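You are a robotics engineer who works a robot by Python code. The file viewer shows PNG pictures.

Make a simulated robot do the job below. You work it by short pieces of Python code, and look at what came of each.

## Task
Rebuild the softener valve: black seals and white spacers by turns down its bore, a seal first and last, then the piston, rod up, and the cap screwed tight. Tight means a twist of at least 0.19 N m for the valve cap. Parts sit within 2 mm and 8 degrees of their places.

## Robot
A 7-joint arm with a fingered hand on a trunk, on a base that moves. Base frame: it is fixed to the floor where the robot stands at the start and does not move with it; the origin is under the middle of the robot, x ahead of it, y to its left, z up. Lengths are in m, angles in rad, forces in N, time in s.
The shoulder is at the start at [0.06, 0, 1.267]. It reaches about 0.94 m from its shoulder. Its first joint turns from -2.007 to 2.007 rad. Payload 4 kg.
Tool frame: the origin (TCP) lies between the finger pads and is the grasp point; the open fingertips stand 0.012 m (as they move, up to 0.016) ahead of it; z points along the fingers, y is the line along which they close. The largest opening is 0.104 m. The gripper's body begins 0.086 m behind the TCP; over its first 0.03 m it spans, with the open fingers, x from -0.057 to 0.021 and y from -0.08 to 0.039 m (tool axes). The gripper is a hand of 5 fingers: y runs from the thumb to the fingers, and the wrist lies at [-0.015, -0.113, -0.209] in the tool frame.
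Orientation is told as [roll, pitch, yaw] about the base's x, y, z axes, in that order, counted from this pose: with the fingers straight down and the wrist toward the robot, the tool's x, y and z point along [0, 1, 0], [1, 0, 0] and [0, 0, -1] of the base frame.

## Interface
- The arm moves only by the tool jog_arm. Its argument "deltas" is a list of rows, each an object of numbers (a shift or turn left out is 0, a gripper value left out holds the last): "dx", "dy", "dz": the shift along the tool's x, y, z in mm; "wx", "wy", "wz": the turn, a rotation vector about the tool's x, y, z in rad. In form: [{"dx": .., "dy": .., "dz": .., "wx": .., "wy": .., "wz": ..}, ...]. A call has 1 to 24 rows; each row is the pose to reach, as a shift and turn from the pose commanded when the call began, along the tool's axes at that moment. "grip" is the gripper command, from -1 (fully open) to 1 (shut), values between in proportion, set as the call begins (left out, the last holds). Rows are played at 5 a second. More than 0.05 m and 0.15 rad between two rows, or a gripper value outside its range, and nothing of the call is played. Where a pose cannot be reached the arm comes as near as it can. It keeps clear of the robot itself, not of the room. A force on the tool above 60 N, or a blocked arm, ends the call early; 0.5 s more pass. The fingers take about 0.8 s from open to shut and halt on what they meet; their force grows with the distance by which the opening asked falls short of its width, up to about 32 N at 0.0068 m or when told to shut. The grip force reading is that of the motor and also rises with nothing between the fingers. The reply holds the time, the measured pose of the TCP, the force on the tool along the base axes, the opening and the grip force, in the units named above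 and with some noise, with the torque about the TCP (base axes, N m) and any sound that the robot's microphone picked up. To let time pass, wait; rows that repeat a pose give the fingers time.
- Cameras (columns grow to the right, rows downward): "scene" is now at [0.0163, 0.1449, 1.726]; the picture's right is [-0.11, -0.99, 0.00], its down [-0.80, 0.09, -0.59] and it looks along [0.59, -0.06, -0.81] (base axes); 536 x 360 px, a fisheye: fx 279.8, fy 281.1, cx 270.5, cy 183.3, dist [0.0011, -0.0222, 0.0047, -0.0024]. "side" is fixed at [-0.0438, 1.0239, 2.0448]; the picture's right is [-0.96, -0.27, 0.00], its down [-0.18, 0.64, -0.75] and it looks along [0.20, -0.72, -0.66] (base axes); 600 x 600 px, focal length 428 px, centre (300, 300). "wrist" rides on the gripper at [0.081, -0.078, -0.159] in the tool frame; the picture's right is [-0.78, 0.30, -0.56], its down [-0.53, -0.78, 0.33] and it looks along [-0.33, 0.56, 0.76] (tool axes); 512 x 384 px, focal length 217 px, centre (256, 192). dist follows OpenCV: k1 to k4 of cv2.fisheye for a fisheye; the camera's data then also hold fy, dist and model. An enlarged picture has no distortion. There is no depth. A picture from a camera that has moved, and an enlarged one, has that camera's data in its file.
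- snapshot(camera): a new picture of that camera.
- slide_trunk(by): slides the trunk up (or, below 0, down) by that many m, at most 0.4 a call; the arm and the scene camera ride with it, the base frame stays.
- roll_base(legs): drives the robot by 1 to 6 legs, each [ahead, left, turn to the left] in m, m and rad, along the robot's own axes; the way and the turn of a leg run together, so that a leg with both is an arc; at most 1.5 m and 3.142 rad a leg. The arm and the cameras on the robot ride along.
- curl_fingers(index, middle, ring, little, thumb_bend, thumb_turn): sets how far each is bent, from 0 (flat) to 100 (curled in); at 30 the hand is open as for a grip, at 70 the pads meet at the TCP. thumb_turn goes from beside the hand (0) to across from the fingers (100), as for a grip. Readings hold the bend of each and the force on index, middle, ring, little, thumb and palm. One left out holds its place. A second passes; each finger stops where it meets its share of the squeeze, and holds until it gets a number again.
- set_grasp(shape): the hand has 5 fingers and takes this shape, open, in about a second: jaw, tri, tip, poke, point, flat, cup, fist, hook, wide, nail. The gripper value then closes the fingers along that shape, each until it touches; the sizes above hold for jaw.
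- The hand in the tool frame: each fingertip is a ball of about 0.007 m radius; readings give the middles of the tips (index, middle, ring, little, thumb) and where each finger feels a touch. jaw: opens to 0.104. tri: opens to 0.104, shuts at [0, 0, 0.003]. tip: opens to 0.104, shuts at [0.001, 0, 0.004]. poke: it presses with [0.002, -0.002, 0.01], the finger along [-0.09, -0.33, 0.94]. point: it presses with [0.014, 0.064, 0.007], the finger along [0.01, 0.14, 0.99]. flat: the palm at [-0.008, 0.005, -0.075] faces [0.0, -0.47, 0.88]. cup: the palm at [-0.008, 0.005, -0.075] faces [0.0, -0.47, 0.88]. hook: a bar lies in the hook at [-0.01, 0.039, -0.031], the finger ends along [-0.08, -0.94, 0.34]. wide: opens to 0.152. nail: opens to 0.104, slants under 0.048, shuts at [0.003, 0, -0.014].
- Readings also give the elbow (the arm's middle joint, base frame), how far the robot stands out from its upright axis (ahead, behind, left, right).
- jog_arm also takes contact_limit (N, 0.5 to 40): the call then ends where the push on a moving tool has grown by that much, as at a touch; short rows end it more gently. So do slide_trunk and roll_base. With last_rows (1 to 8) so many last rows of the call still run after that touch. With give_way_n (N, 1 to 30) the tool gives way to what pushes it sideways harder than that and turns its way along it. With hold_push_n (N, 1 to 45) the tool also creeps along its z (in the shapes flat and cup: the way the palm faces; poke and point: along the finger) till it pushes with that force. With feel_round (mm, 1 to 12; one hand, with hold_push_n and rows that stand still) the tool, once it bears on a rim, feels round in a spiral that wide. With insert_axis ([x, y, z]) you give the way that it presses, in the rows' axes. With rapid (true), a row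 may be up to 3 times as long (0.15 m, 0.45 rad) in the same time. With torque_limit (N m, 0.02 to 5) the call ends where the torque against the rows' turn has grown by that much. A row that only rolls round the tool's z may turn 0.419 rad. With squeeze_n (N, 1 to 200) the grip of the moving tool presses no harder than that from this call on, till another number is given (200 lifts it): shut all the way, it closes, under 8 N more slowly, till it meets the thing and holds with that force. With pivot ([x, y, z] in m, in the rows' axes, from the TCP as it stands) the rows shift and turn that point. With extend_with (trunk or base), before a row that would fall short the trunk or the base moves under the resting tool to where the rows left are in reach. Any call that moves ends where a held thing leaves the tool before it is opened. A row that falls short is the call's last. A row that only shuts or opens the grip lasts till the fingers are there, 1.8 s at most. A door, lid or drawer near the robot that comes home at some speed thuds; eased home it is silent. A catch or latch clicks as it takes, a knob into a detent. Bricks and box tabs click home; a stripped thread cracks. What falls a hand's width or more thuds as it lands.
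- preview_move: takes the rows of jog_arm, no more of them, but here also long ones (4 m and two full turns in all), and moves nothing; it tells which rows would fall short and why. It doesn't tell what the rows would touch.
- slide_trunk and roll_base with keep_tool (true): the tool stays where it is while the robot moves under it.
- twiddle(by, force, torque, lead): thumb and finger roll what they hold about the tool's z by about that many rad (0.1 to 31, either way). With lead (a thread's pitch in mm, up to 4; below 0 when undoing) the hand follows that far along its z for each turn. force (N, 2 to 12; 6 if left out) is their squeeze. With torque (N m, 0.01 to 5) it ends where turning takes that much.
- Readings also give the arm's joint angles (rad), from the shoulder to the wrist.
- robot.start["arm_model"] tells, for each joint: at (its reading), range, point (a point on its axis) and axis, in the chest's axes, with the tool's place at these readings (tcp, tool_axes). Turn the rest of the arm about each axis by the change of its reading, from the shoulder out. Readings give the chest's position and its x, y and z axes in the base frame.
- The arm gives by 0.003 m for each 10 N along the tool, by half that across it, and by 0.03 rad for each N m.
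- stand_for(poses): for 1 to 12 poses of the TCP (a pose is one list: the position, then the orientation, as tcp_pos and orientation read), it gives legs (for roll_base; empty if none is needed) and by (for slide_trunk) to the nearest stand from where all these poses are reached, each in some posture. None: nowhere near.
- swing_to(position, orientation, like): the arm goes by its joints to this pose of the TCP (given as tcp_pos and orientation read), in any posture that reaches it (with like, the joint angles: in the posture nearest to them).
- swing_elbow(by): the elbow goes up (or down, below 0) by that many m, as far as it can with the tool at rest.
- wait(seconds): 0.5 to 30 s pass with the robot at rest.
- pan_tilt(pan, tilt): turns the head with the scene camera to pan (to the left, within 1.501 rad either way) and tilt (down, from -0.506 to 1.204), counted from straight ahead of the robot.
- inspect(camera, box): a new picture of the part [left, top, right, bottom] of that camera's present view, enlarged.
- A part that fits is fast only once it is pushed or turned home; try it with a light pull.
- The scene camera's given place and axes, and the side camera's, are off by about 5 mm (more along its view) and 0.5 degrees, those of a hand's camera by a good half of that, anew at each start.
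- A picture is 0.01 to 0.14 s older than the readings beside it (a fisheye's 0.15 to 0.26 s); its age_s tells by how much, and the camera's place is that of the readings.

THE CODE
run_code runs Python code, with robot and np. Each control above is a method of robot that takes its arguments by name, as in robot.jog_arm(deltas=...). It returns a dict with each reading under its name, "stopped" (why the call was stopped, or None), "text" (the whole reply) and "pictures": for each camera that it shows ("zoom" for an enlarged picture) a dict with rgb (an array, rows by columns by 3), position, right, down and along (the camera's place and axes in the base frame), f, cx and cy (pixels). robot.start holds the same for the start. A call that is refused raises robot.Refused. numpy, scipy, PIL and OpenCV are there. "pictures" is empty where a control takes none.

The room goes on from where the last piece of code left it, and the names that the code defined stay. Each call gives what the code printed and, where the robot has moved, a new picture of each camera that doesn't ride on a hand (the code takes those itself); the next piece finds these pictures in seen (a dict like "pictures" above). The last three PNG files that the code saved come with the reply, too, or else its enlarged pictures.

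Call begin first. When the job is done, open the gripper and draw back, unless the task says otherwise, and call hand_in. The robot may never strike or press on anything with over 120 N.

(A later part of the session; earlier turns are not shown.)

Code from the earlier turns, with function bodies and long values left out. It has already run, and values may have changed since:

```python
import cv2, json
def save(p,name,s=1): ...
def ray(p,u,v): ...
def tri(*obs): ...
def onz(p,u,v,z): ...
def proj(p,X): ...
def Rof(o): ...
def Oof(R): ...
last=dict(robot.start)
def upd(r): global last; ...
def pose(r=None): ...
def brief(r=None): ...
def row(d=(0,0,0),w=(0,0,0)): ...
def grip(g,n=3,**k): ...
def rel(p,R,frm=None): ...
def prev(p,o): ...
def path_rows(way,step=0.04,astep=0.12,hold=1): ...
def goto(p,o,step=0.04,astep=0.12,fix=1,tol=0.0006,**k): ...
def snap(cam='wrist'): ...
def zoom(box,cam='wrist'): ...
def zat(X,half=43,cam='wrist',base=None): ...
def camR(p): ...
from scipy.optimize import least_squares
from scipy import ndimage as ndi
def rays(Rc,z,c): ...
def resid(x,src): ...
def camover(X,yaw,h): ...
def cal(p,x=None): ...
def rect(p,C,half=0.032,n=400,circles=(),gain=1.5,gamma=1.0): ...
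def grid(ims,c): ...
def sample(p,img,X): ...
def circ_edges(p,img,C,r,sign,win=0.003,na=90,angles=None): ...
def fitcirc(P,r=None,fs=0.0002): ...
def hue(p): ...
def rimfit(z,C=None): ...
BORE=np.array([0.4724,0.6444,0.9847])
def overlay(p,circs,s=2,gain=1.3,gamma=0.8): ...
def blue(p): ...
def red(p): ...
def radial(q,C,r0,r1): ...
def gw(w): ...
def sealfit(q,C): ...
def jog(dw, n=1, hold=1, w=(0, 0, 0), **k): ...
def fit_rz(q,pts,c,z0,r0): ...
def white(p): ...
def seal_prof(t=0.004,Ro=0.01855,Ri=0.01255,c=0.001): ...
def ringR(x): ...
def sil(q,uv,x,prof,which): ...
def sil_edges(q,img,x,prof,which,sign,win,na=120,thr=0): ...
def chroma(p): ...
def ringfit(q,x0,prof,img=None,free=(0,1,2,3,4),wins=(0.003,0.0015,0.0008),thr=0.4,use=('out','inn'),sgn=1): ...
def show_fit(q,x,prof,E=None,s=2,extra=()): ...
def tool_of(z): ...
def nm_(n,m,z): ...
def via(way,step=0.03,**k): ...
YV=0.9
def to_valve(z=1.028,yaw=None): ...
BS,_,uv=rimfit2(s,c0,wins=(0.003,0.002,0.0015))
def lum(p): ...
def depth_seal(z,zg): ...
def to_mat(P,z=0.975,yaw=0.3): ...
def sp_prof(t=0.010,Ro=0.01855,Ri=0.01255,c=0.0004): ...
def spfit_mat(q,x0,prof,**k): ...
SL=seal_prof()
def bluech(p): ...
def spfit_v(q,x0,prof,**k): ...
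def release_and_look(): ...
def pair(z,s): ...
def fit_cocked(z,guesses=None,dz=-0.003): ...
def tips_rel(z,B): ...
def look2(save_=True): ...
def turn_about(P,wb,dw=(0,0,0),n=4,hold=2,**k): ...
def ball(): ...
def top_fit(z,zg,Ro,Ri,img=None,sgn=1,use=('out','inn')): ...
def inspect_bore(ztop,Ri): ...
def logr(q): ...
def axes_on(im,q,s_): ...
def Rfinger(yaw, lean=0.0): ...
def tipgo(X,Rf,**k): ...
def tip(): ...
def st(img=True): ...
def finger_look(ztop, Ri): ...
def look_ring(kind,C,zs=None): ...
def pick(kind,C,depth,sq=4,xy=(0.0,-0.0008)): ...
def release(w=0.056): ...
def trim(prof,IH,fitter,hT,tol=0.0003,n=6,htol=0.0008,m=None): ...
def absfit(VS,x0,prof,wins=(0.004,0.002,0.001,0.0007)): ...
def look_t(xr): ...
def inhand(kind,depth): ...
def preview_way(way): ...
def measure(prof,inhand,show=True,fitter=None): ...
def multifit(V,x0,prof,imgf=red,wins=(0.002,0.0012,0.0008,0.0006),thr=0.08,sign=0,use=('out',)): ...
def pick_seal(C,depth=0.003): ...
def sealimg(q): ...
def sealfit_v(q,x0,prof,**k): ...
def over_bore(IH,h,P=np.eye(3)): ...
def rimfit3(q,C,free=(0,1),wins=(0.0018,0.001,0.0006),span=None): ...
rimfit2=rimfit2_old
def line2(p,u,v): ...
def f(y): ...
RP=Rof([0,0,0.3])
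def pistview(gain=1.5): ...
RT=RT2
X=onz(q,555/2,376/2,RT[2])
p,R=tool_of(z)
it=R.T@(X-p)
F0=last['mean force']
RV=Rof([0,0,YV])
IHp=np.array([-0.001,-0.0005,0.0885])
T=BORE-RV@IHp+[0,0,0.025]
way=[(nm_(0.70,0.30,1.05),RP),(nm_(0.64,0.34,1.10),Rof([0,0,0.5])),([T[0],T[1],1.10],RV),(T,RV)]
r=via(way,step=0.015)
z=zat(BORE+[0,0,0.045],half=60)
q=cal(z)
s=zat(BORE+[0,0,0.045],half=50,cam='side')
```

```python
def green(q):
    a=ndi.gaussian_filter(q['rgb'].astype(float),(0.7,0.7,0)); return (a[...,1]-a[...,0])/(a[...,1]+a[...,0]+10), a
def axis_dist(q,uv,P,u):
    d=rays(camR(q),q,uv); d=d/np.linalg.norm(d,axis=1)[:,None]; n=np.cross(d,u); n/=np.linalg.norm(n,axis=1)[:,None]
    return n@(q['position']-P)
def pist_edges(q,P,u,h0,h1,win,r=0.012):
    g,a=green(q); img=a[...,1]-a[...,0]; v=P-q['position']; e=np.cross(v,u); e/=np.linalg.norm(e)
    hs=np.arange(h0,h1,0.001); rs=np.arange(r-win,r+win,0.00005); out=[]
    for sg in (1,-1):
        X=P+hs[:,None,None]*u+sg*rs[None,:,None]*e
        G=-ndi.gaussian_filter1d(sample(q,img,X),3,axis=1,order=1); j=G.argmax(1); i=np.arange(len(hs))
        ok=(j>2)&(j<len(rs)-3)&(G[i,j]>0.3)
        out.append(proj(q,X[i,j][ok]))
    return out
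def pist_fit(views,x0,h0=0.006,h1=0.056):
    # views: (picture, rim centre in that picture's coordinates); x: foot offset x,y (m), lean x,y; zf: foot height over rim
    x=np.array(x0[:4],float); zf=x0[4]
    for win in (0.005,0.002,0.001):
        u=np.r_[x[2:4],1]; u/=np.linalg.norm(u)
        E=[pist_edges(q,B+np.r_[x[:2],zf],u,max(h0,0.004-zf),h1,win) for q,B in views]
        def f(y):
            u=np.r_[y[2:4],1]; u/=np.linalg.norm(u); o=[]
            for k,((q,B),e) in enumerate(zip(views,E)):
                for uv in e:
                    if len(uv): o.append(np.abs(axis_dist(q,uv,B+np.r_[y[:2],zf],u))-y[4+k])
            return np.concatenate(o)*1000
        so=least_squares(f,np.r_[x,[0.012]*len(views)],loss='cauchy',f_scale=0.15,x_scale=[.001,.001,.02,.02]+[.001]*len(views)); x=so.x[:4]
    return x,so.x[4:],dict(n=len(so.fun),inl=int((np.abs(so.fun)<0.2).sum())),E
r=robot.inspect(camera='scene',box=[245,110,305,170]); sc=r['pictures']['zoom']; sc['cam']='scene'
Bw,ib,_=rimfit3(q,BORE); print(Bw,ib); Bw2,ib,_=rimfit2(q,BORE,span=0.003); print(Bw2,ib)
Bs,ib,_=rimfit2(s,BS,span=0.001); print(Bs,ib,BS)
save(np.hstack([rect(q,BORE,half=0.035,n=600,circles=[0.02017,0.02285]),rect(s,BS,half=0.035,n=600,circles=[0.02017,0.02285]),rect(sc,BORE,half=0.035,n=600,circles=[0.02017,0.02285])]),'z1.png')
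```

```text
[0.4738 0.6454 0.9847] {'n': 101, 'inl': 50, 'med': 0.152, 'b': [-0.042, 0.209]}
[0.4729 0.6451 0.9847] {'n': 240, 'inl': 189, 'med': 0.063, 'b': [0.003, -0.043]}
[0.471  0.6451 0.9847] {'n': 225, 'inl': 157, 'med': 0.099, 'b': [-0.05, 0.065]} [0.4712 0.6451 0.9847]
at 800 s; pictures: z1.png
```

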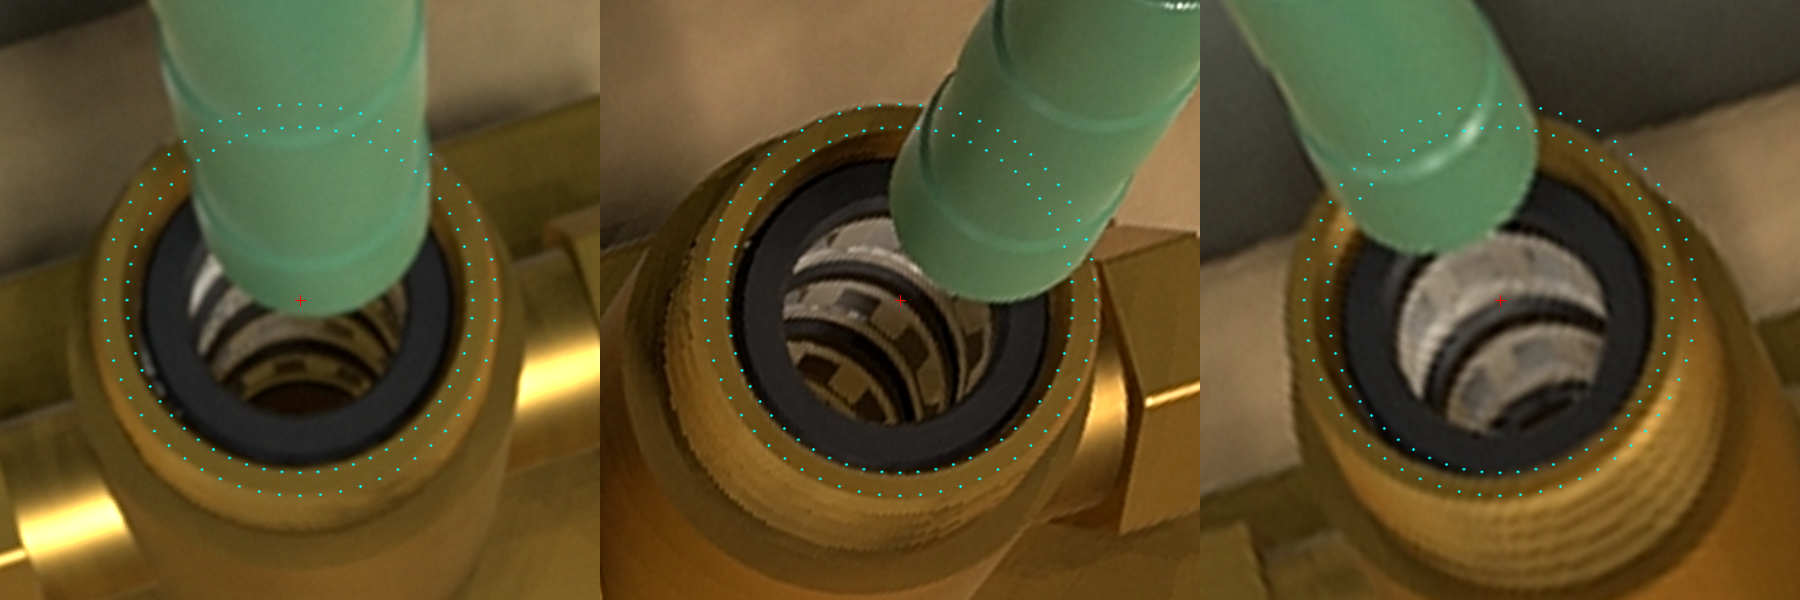

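```python
BC,ib,_=rimfit2(sc,BORE,span=0.002); print(BC,ib)
def pmeasure(x0=(0,0,0,0),show=True):
    zf=pose()[0][2]-0.0885-BORE[2]
    C=BORE+[0,0,max(0.0,zf/2+0.012)]
    z=zat(C,half=52); q=cal(z); s=zat(C,half=50,cam='side')
    sc=robot.inspect(camera='scene',box=[245,115,305,175])['pictures']['zoom']; sc['cam']='scene'
    Bw,i1,_=rimfit2(q,BORE,span=0.003); Bs,i2,_=rimfit2(s,BS,span=0.0006); Bc,i3,_=rimfit2(sc,BC,span=0.002)
    views=[(q,Bw),(s,BS),(sc,Bc)]
    x,rr,info,E=pist_fit(views,np.r_[x0,zf])
    print('zf %.1f'%(zf*1000),'foot off',(x[:2]*1000).round(2),'lean',x[2:].round(3),'r',(rr*1000).round(2),info,'rim',i1['inl'],i2['inl'],i3['inl'],((Bs-BS)*1000).round(2)[:2],'F',last.get('mean force'))
    if show:
        ims=[]
        for (v,B),e in zip(views,E):
            u=np.r_[x[2:4],1]
            im=overlay(v,[(B,0.02017,(0,255,255)),(B+np.r_[x[:2],zf],0.012,(255,0,0))],s=2)
            for uv in e:
                for a_,b_ in uv*2: cv2.circle(im,(int(a_*16-8),int(b_*16-8)),16,(255,255,0),-1,cv2.LINE_AA,4)
            c=(proj(v,C)*2).astype(int); h=330 if v is not sc else 400
            c=np.clip(c,h,[im.shape[1]-h,im.shape[0]-h]); ims.append(cv2.resize(im[c[1]-h:c[1]+h,c[0]-h:c[0]+h],(620,620)))
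        save(np.hstack(ims),'m.png')
    return x,zf
x,zf=pmeasure()
```

```text
[0.4719 0.6462 0.9847] {'n': 170, 'inl': 140, 'med': 0.093, 'b': [-0.043, -0.006]}
zf 26.4 foot off [ 0.76 -2.84] lean [0.022 0.046] r [12.12 12.06 11.63] {'n': 288, 'inl': 199} rim 186 160 135 [-0.2  -0.04] F [-0.3, 0.25, -1.68]
at 800 s; pictures: m.png
```

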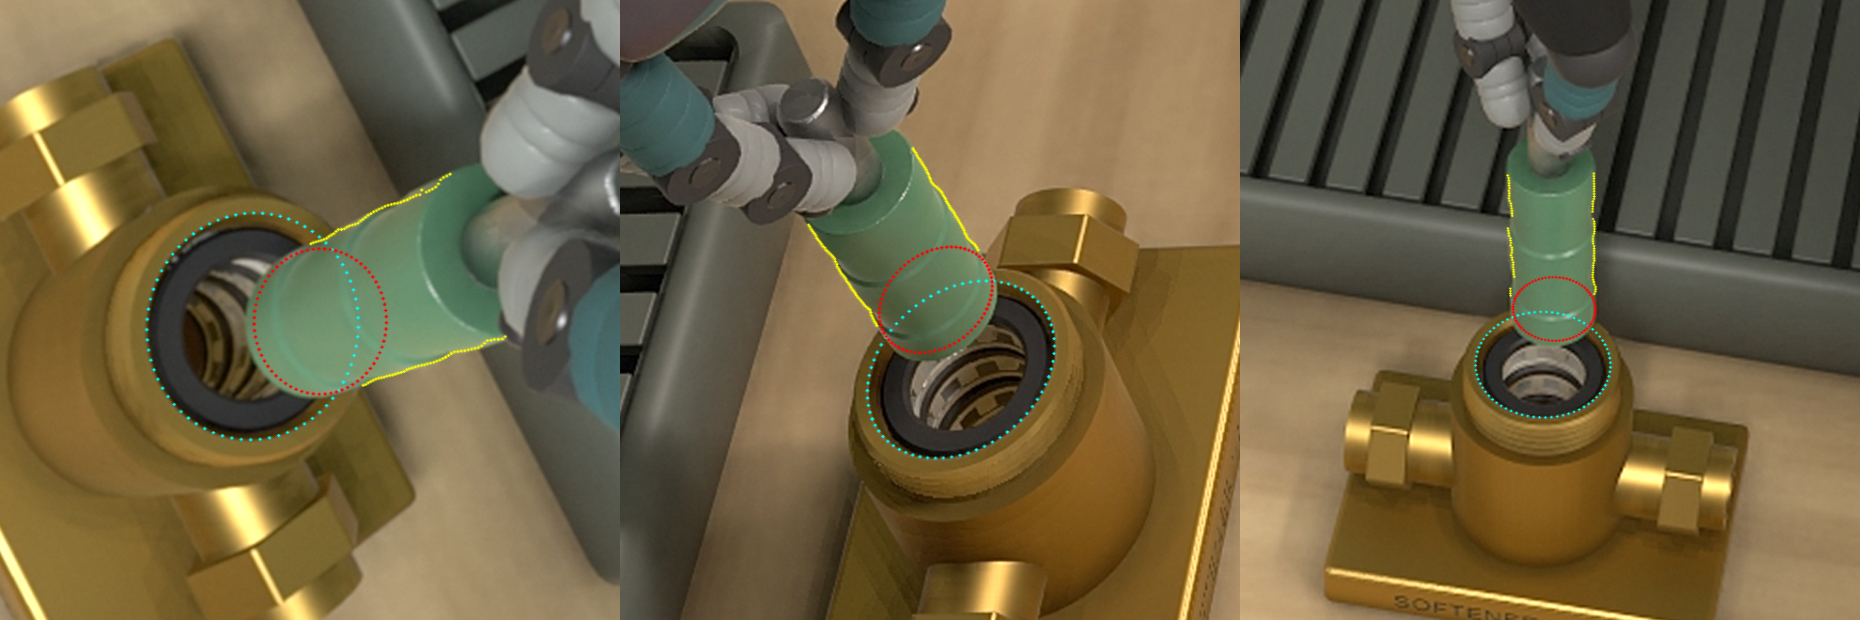

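```python
def pcorr(x,zf,dz=0,g=1.0,**k):
    P=BORE+np.r_[x[:2],zf]
    return turn_about(P,g*np.array([x[3],-x[2],0]),dw=[-g*x[0],-g*x[1],dz],n=max(3,int(abs(dz)/0.003)),hold=4,**k)
r=pcorr(x,zf,dz=-0.016,contact_limit=3); brief(); print(last['fingertips'],last['touch'])
x,zf=pmeasure()
```

```text
t 801.9 p [0.4692 0.6449 1.0814] o [ 0.006 -0.044  0.899] F [0.0, 0.0, -0.7] M [0.01, -0.01, 0.02] w 0.0052 g 9.7 ff [2.5, 8.0, 0.0, 0.1, 8.3, 0.0]  
[[0.0076, 0.004, 0.0029], [-0.0108, 0.0077, 0.003], [-0.0249, -0.0045, -0.0663], [-0.0374, -0.0049, -0.0708], [-0.0007, -0.0109, 0.0021]] [[0.0029, 0.0027, 0.0024], [-0.0078, 0.0052, 0.0036], None, None, [-0.0022, -0.0055, 0.0028]]
zf 8.2 foot off [ 0.02 -1.2 ] lean [0.006 0.006] r [12.12 12.08 11.59] {'n': 293, 'inl': 186} rim 186 150 132 [-0.17 -0.07] F [0.43, -0.3, -1.29]
at 802 s; pictures: scene, side, m.png
```

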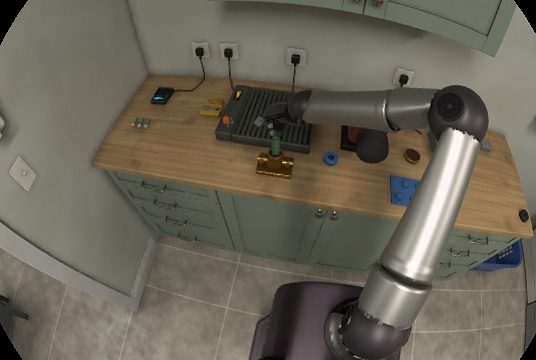

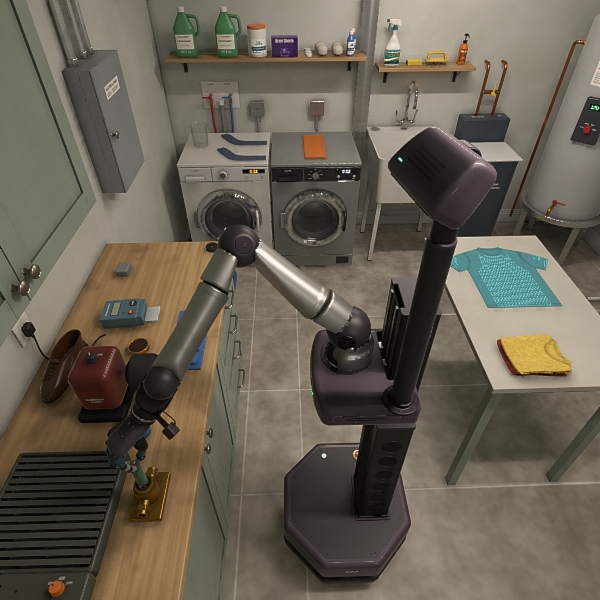

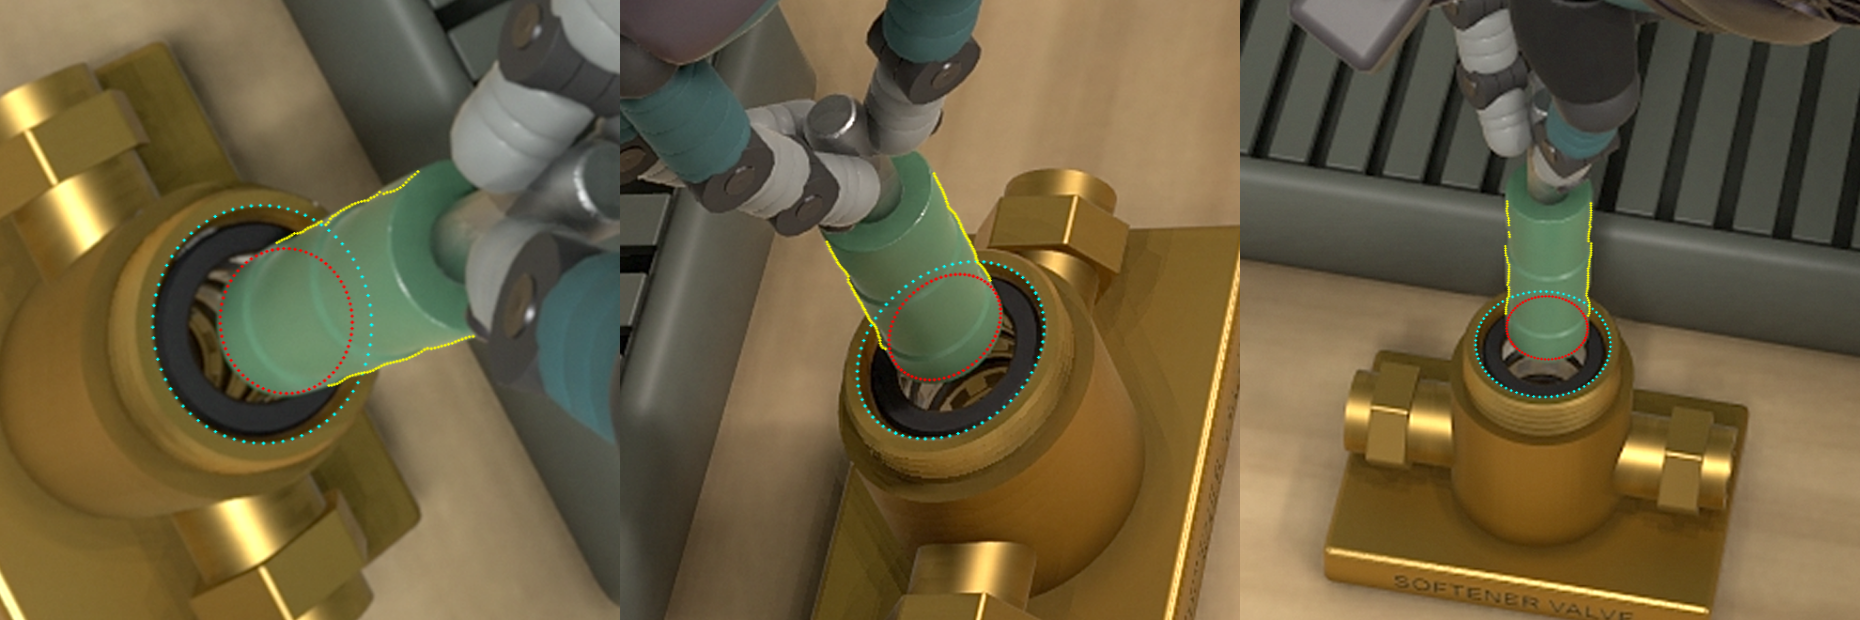

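```python
r=jog([-x[0],-x[1],-0.009],n=4,hold=4,contact_limit=2.5); brief()
x,zf=pmeasure()
for i in range(3):
    if np.linalg.norm(x[:2])<0.0004: break
    r=jog([-0.7*x[0],-0.7*x[1],0],hold=4,contact_limit=2.5)
    x,zf=pmeasure()
```

```text
t 804.1 p [0.4697 0.6479 1.0726] o [ 0.006 -0.044  0.899] F [0.4, 0.1, -1.8] M [0.04, -0.04, -0.01] w 0.0052 g 9.5 ff [2.6, 8.0, 0.1, 0.0, 8.3, 0.0]  
zf -0.6 foot off [-0.28  0.4 ] lean [0.005 0.007] r [12.23 12.09 11.65] {'n': 291, 'inl': 190} rim 201 160 155 [-0.19 -0.03] F [0.14, -0.09, -1.35]
zf 0.1 foot off [-0.59 -1.17] lean [0.004 0.008] r [12.2  12.09 11.84] {'n': 286, 'inl': 184} rim 196 151 156 [-0.17 -0.06] F [-0.07, -0.03, -1.27]
zf -0.5 foot off [0.22 0.37] lean [0.007 0.005] r [12.2  12.11 11.71] {'n': 291, 'inl': 188} rim 216 167 152 [-0.16 -0.03] F [-0.21, 0.01, -1.66]
zf -0.6 foot off [-0.16 -0.18] lean [0.006 0.007] r [12.17 12.09 11.69] {'n': 294, 'inl': 188} rim 205 169 143 [-0.16 -0.05] F [0.04, -0.03, -1.33]
at 808 s; pictures: scene, side, m.png
```

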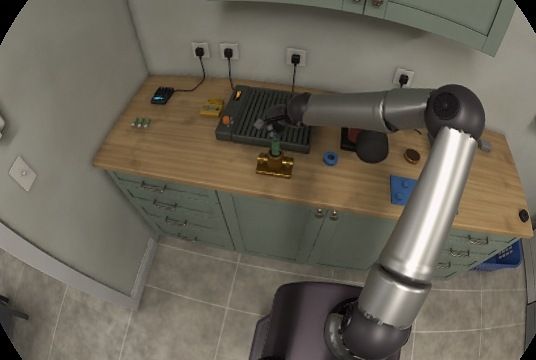

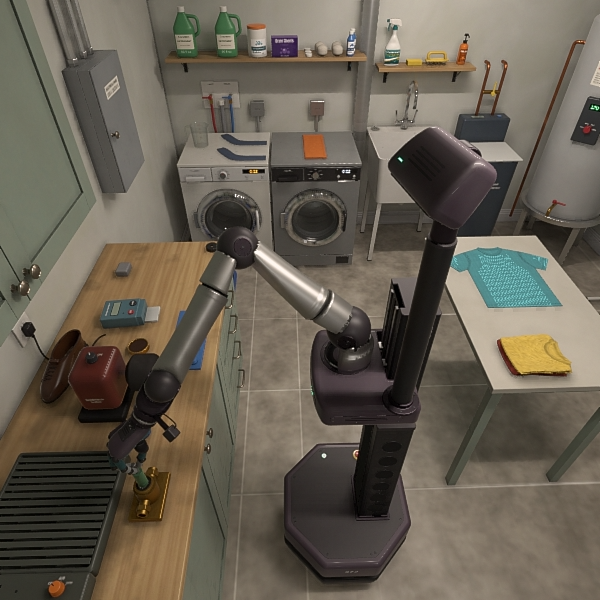

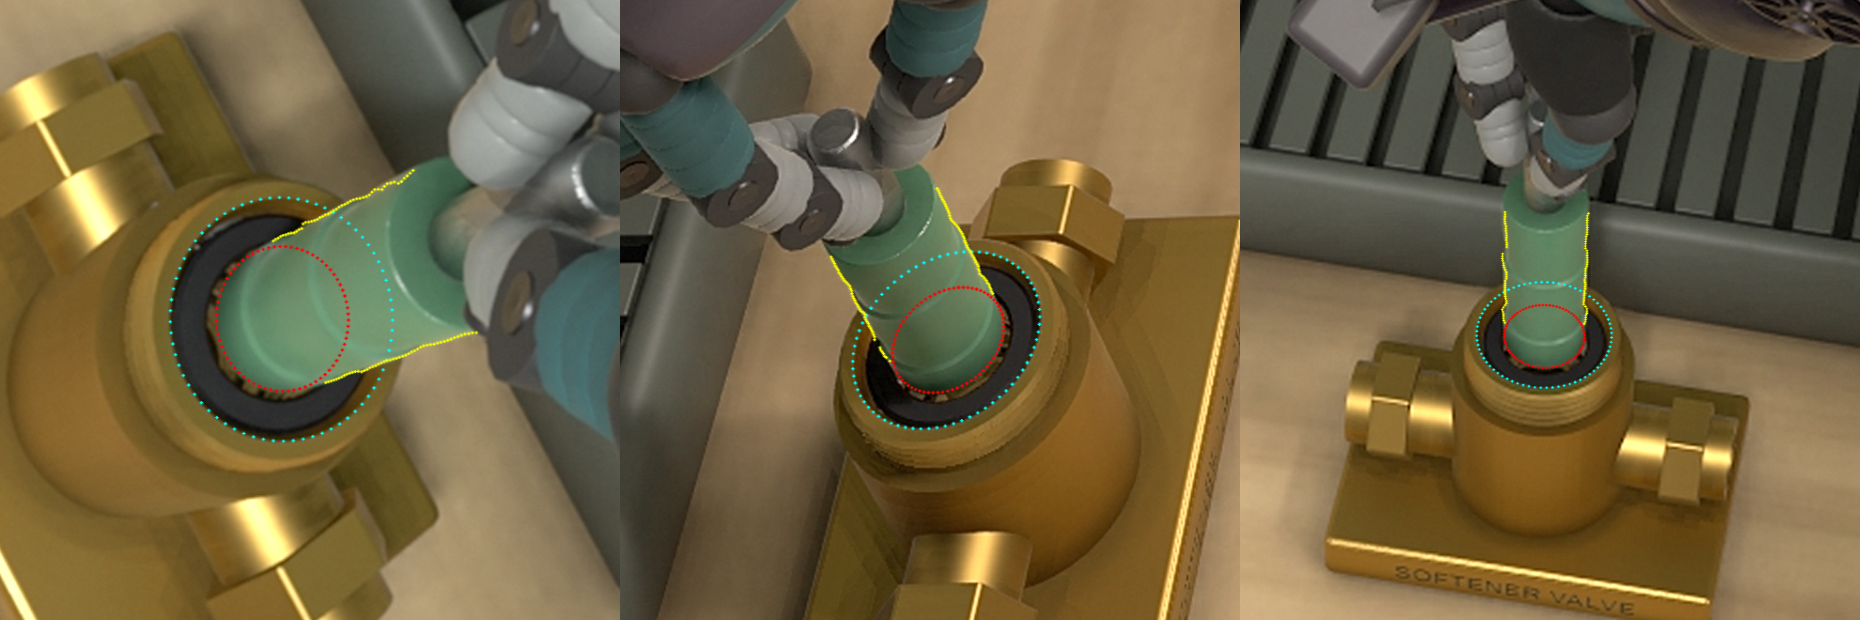

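```python
r=jog([0,0,-0.014],n=10,hold=3,contact_limit=2.5); brief(); print(r['stopped'])
x,zf=pmeasure()
```

```text
t 810.5 p [0.4691 0.6469 1.06  ] o [ 0.006 -0.044  0.899] F [0.6, 0.3, -0.8] M [-0.01, 0.01, 0.0] w 0.0057 g 9.9 ff [3.1, 8.0, 0.0, 0.1, 8.8, 0.0]  
None
zf -13.2 foot off [-1.6   0.27] lean [ 0.014 -0.005] r [12.12 12.08 11.78] {'n': 223, 'inl': 144} rim 205 156 157 [-0.18 -0.06] F [0.02, -0.12, -1.35]
at 811 s; pictures: scene, side, m.png
```

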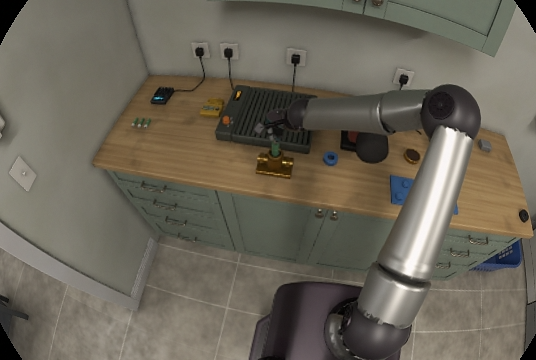

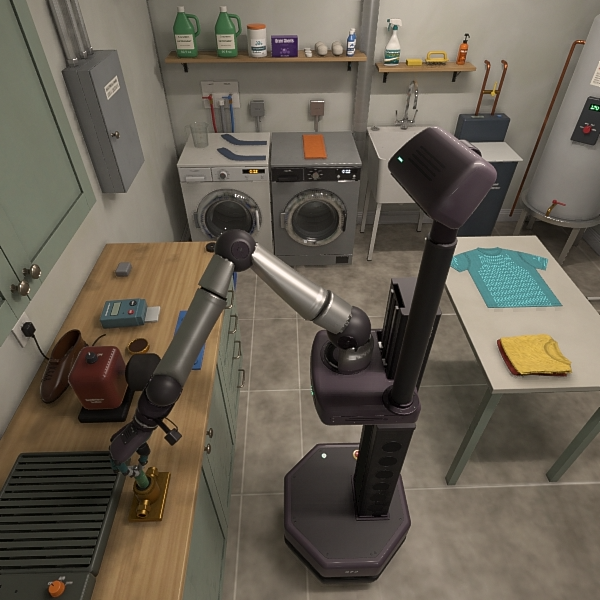

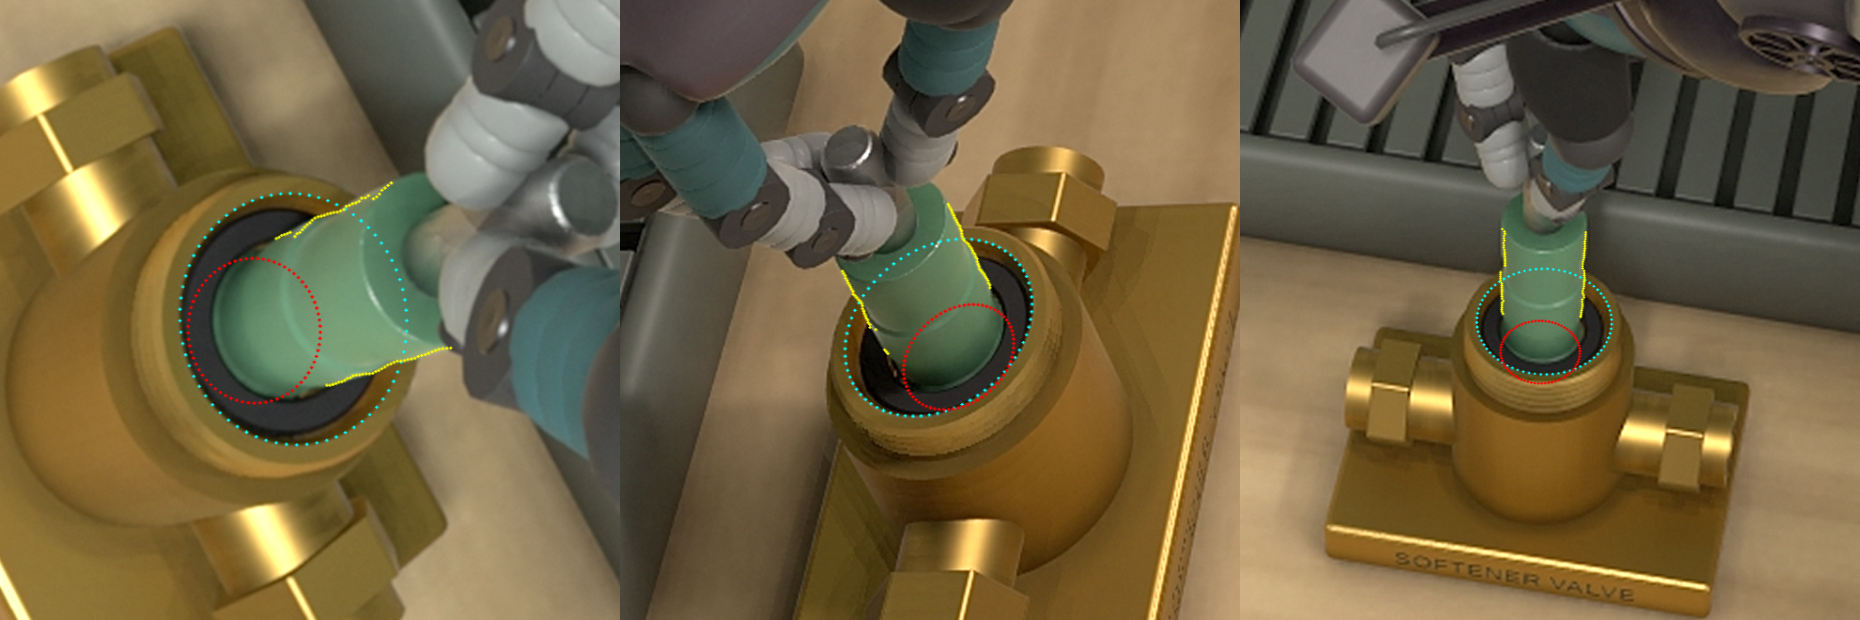

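```python
for i,(dx,dz) in enumerate([(0.0007,-0.014),(0,-0.014),(0,-0.014)]):
    r=jog([dx,0,dz],n=10,hold=3,contact_limit=2.5); brief(); print(r['stopped'],last.get('mean force'))
    if r['stopped']: break
def bview(h=0.01,half=45):
    C=BORE+[0,0,h]; z=zat(C,half=half); q=cal(z); s=zat(C,half=50,cam='side')
    sc=robot.inspect(camera='scene',box=[245,120,305,180])['pictures']['zoom']; sc['cam']='scene'
    ims=[]
    for v in (q,s,sc):
        im=overlay(v,[],s=2); c=(proj(v,C)*2).astype(int); hh=330
        c=np.clip(c,hh,[im.shape[1]-hh,im.shape[0]-hh]); ims.append(cv2.resize(im[c[1]-hh:c[1]+hh,c[0]-hh:c[0]+hh],(620,620)))
    save(np.hstack(ims),'m.png'); return q,s,sc
V3=bview()
```

```text
t 813.3 p [0.4719 0.6462 1.0436] o [ 0.006 -0.044  0.899] F [-0.8, 0.1, -1.2] M [-0.01, 0.01, 0.01] w 0.0056 g 9.7 ff [3.3, 8.2, 0.1, 0.0, 8.4, 0.0]  
None [-0.3, -0.17, -1.21]
t 815.0 p [0.4711 0.6471 1.0407] o [ 0.007 -0.045  0.898] F [0.1, -2.5, 0.0] M [0.0, -0.05, 0.01] w 0.003 g 10.2 ff [5.6, 5.3, 0.1, 0.0, 5.1, 0.1] STOP stopped in row 6: the force on the tool changed by as much as was asked; the commanded pose now lies on the row's line, as far along as the tool got
stopped in row 6: the force on the tool changed by as much as was asked; the commanded pose now lies on the row's line, as far along as the tool got None
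at 815 s; pictures: scene, side, m.png
```

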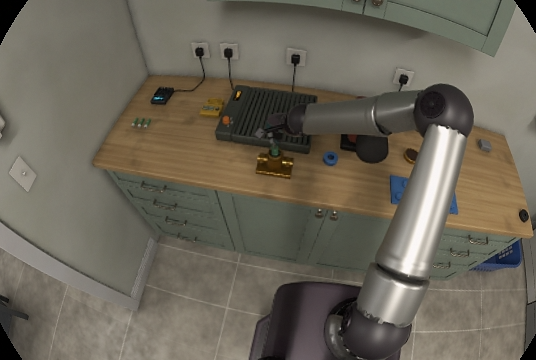

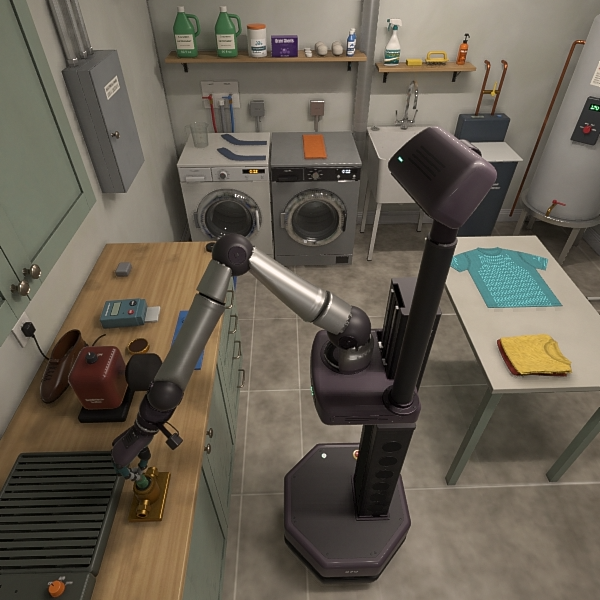

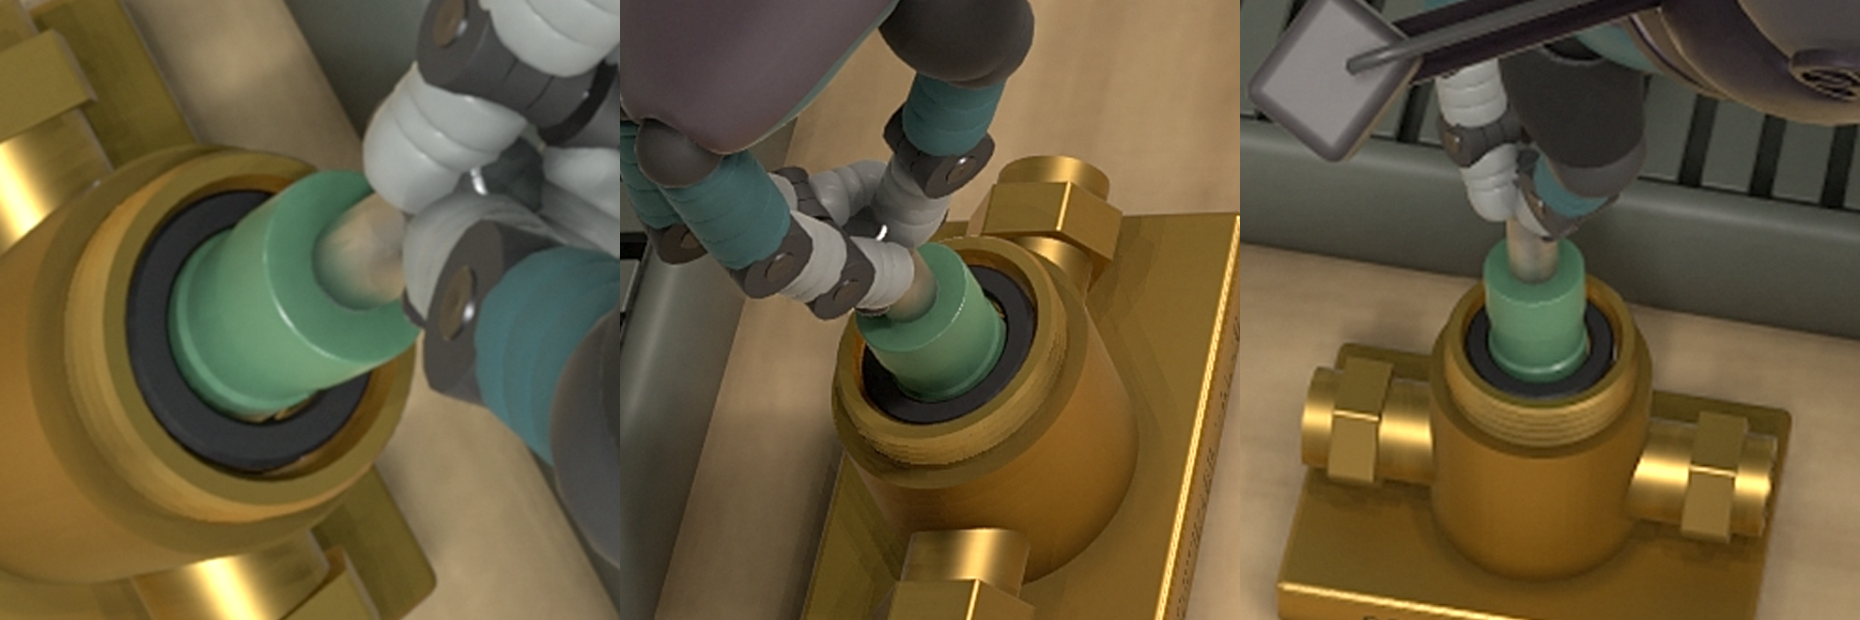

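```python
print(last['fingertips'],last['touch'])
r=jog([0,-0.0015,0],n=2,hold=3); brief(); print(last.get('mean force'))
r=grip(gw(0.026),n=6); brief(); print([l for l in r['text'].split('\n') if 'sound' in l or 'heard' in l])
V3=bview()
```

```text
[[0.008, 0.0055, 0.003], [-0.0095, 0.0014, 0.0007], [-0.0249, -0.0045, -0.0663], [-0.0374, -0.0049, -0.0708], [-0.0001, -0.0044, 0.0013]] [[0.0055, 0.0057, 0.0076], [-0.0055, 0.0031, 0.0056], None, None, [0.0005, -0.0023, 0.0009]]
t 816.1 p [0.4717 0.6449 1.0408] o [ 0.007 -0.044  0.9  ] F [-1.0, -1.6, 0.1] M [0.06, 0.04, 0.04] w 0.0 g 10.0 ff [7.0, 6.0, 0.0, 0.1, 5.2, 0.1]  
[0.0, -0.72, -0.51]
t 818.4 p [0.4719 0.6447 1.0408] o [ 0.007 -0.044  0.9  ] F [-0.1, 0.0, -0.6] M [0.0, 0.02, 0.02] w 0.0272 g 0.2 ff [0.0, 0.0, 0.0, 0.0, 0.0, 0.0]  
[]
at 818 s; pictures: scene, side, m.png
```

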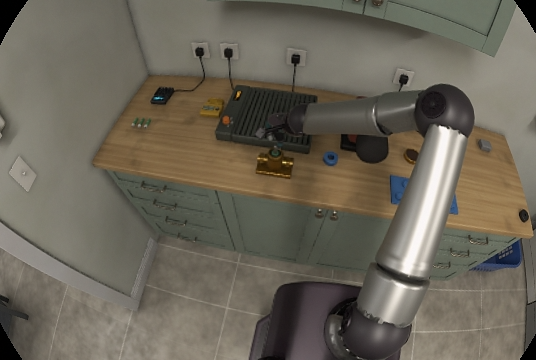

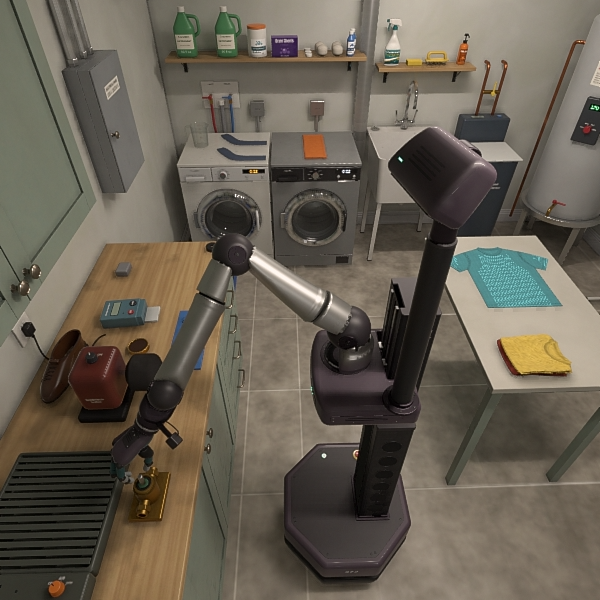

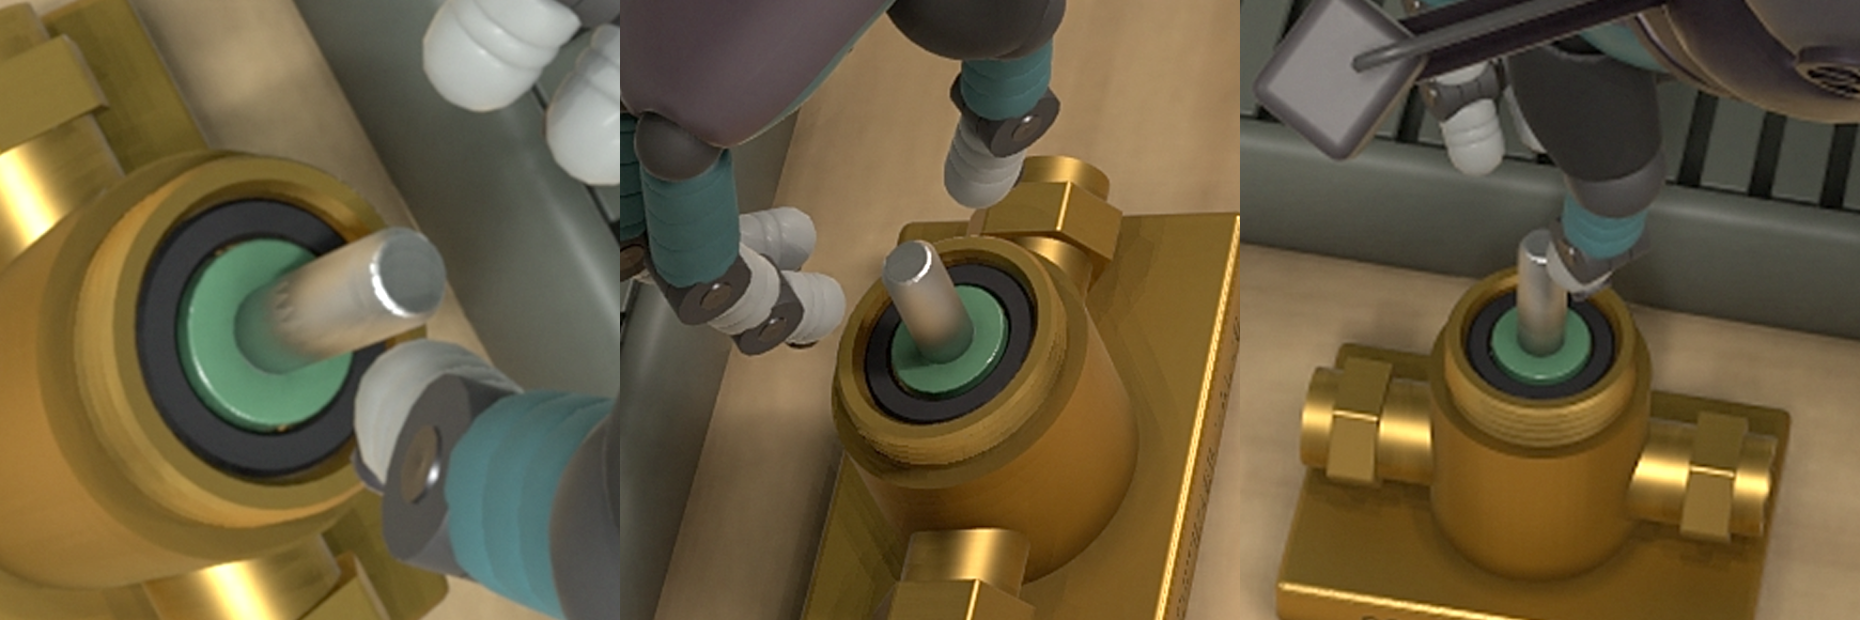

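```python
r=jog([0,0,0.025],n=3)
goto(camover(BORE,0.6,1.065),[0,0,0.6],fix=0); upd(robot.wait(seconds=0.5))
z=zat(BORE,half=44); q1=cal(z); B1,ib,_=rimfit2(q1,BORE,free=(0,1,2),span=0.003); print(B1,ib)
goto([0.50,0.66,1.065],[0,0,0.6],fix=0); upd(robot.wait(seconds=0.5))
z=zat(BORE+[0,0,0.01],half=40); q2=cal(z); B2,ib,_=rimfit2(q2,BORE,span=0.003); print(B2,ib)
s=zat(BORE+[0,0,0.01],half=50,cam='side')
sc=robot.inspect(camera='scene',box=[245,120,305,180])['pictures']['zoom']; sc['cam']='scene'
Bc,_,_=rimfit2(sc,BC,span=0.002)
VV=[(q1,B1),(q2,B2),(s,BS),(sc,Bc)]
ims=[]
for v,B in VV:
    im=overlay(v,[(B,0.02017,(0,255,255)),(B+[0,0,-0.002],0.012,(255,0,0)),(B+[0,0,0.032],0.005,(255,255,0))],s=3); c=(proj(v,B+[0,0,0.01])*3).astype(int); hh=400 if v in (q1,q2) else 330
    c=np.clip(c,hh,[im.shape[1]-hh,im.shape[0]-hh]); ims.append(cv2.resize(im[c[1]-hh:c[1]+hh,c[0]-hh:c[0]+hh],(700,700)))
save(np.vstack([np.hstack(ims[:2]),np.hstack(ims[2:])]),'m.png')
```

```text
[0.4729 0.6446 0.9863] {'n': 352, 'inl': 227, 'med': 0.095, 'b': [-0.137, 0.062]}
[0.4734 0.6457 0.9847] {'n': 287, 'inl': 223, 'med': 0.039, 'b': [0.001, 0.138]}
Traceback (most recent call last):
  File "code131", line 12, in <module>
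    im=overlay(v,[(B,0.02017,(0,255,255)),(B+[0,0,-0.002],0.012,(255,0,0)),(B+[0,0,0.032],0.005,(255,255,0))],s=3); c=(proj(v,B+[0,0,0.01])*3).astype(int); hh=400 if v in (q1,q2) else 330
                                                                                                                                                                      ^^^^^^^^^^^^
ValueError: The truth value of an array with more than one element is ambiguous. Use a.any() or a.all()
at 823 s; pictures: scene, side, 1524_zoom.png, 1526_zoom.png, 1527_zoom.png
```

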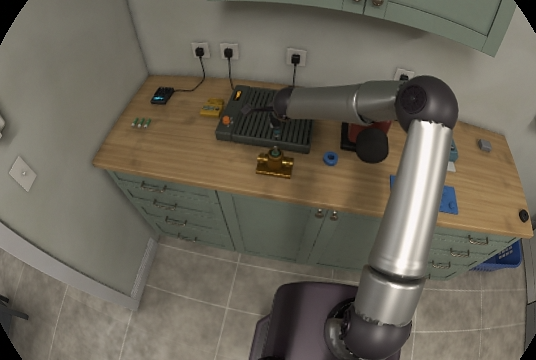

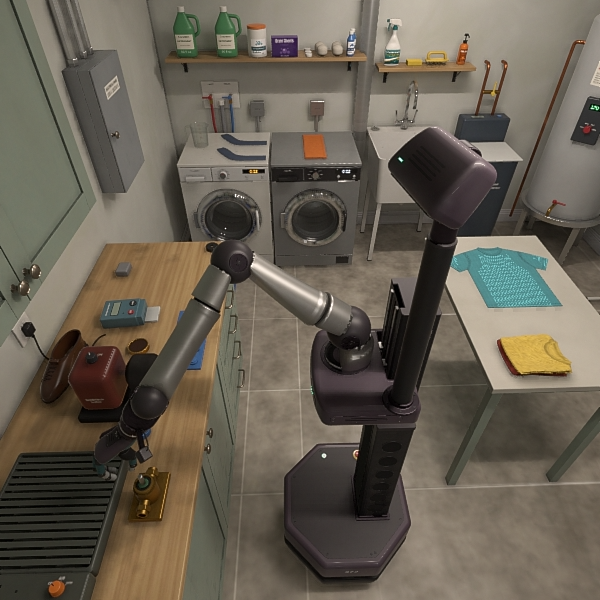

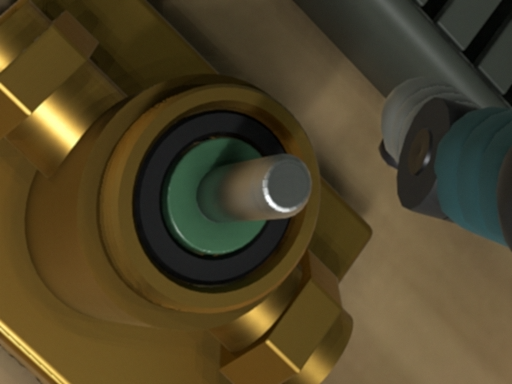

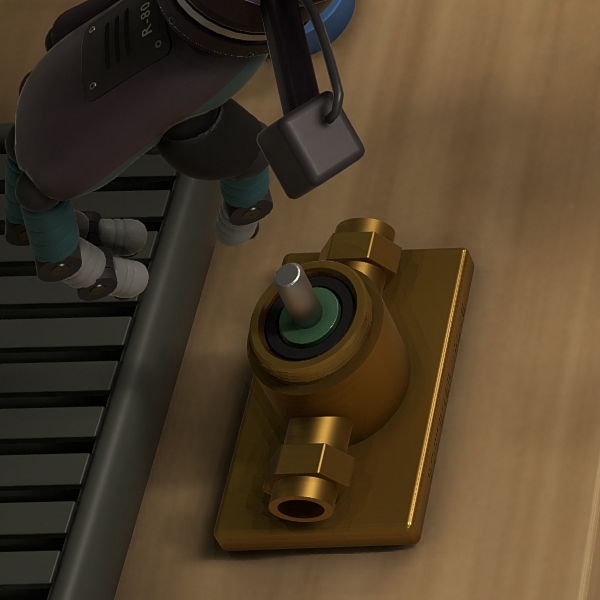

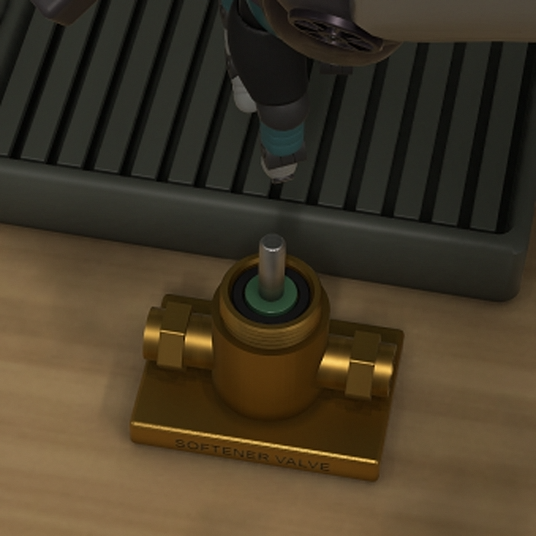

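```python
ims=[]
for k,(v,B) in enumerate(VV):
    im=overlay(v,[(B,0.02017,(0,255,255)),(B+[0,0,-0.002],0.012,(255,0,0)),(B+[0,0,0.032],0.005,(255,255,0))],s=3); c=(proj(v,B+[0,0,0.01])*3).astype(int); hh=400 if k<2 else 260
    c=np.clip(c,hh,[im.shape[1]-hh,im.shape[0]-hh]); ims.append(cv2.resize(im[c[1]-hh:c[1]+hh,c[0]-hh:c[0]+hh],(700,700)))
save(np.vstack([np.hstack(ims[:2]),np.hstack(ims[2:])]),'m.png')
```

```text
at 823 s; pictures: m.png
```

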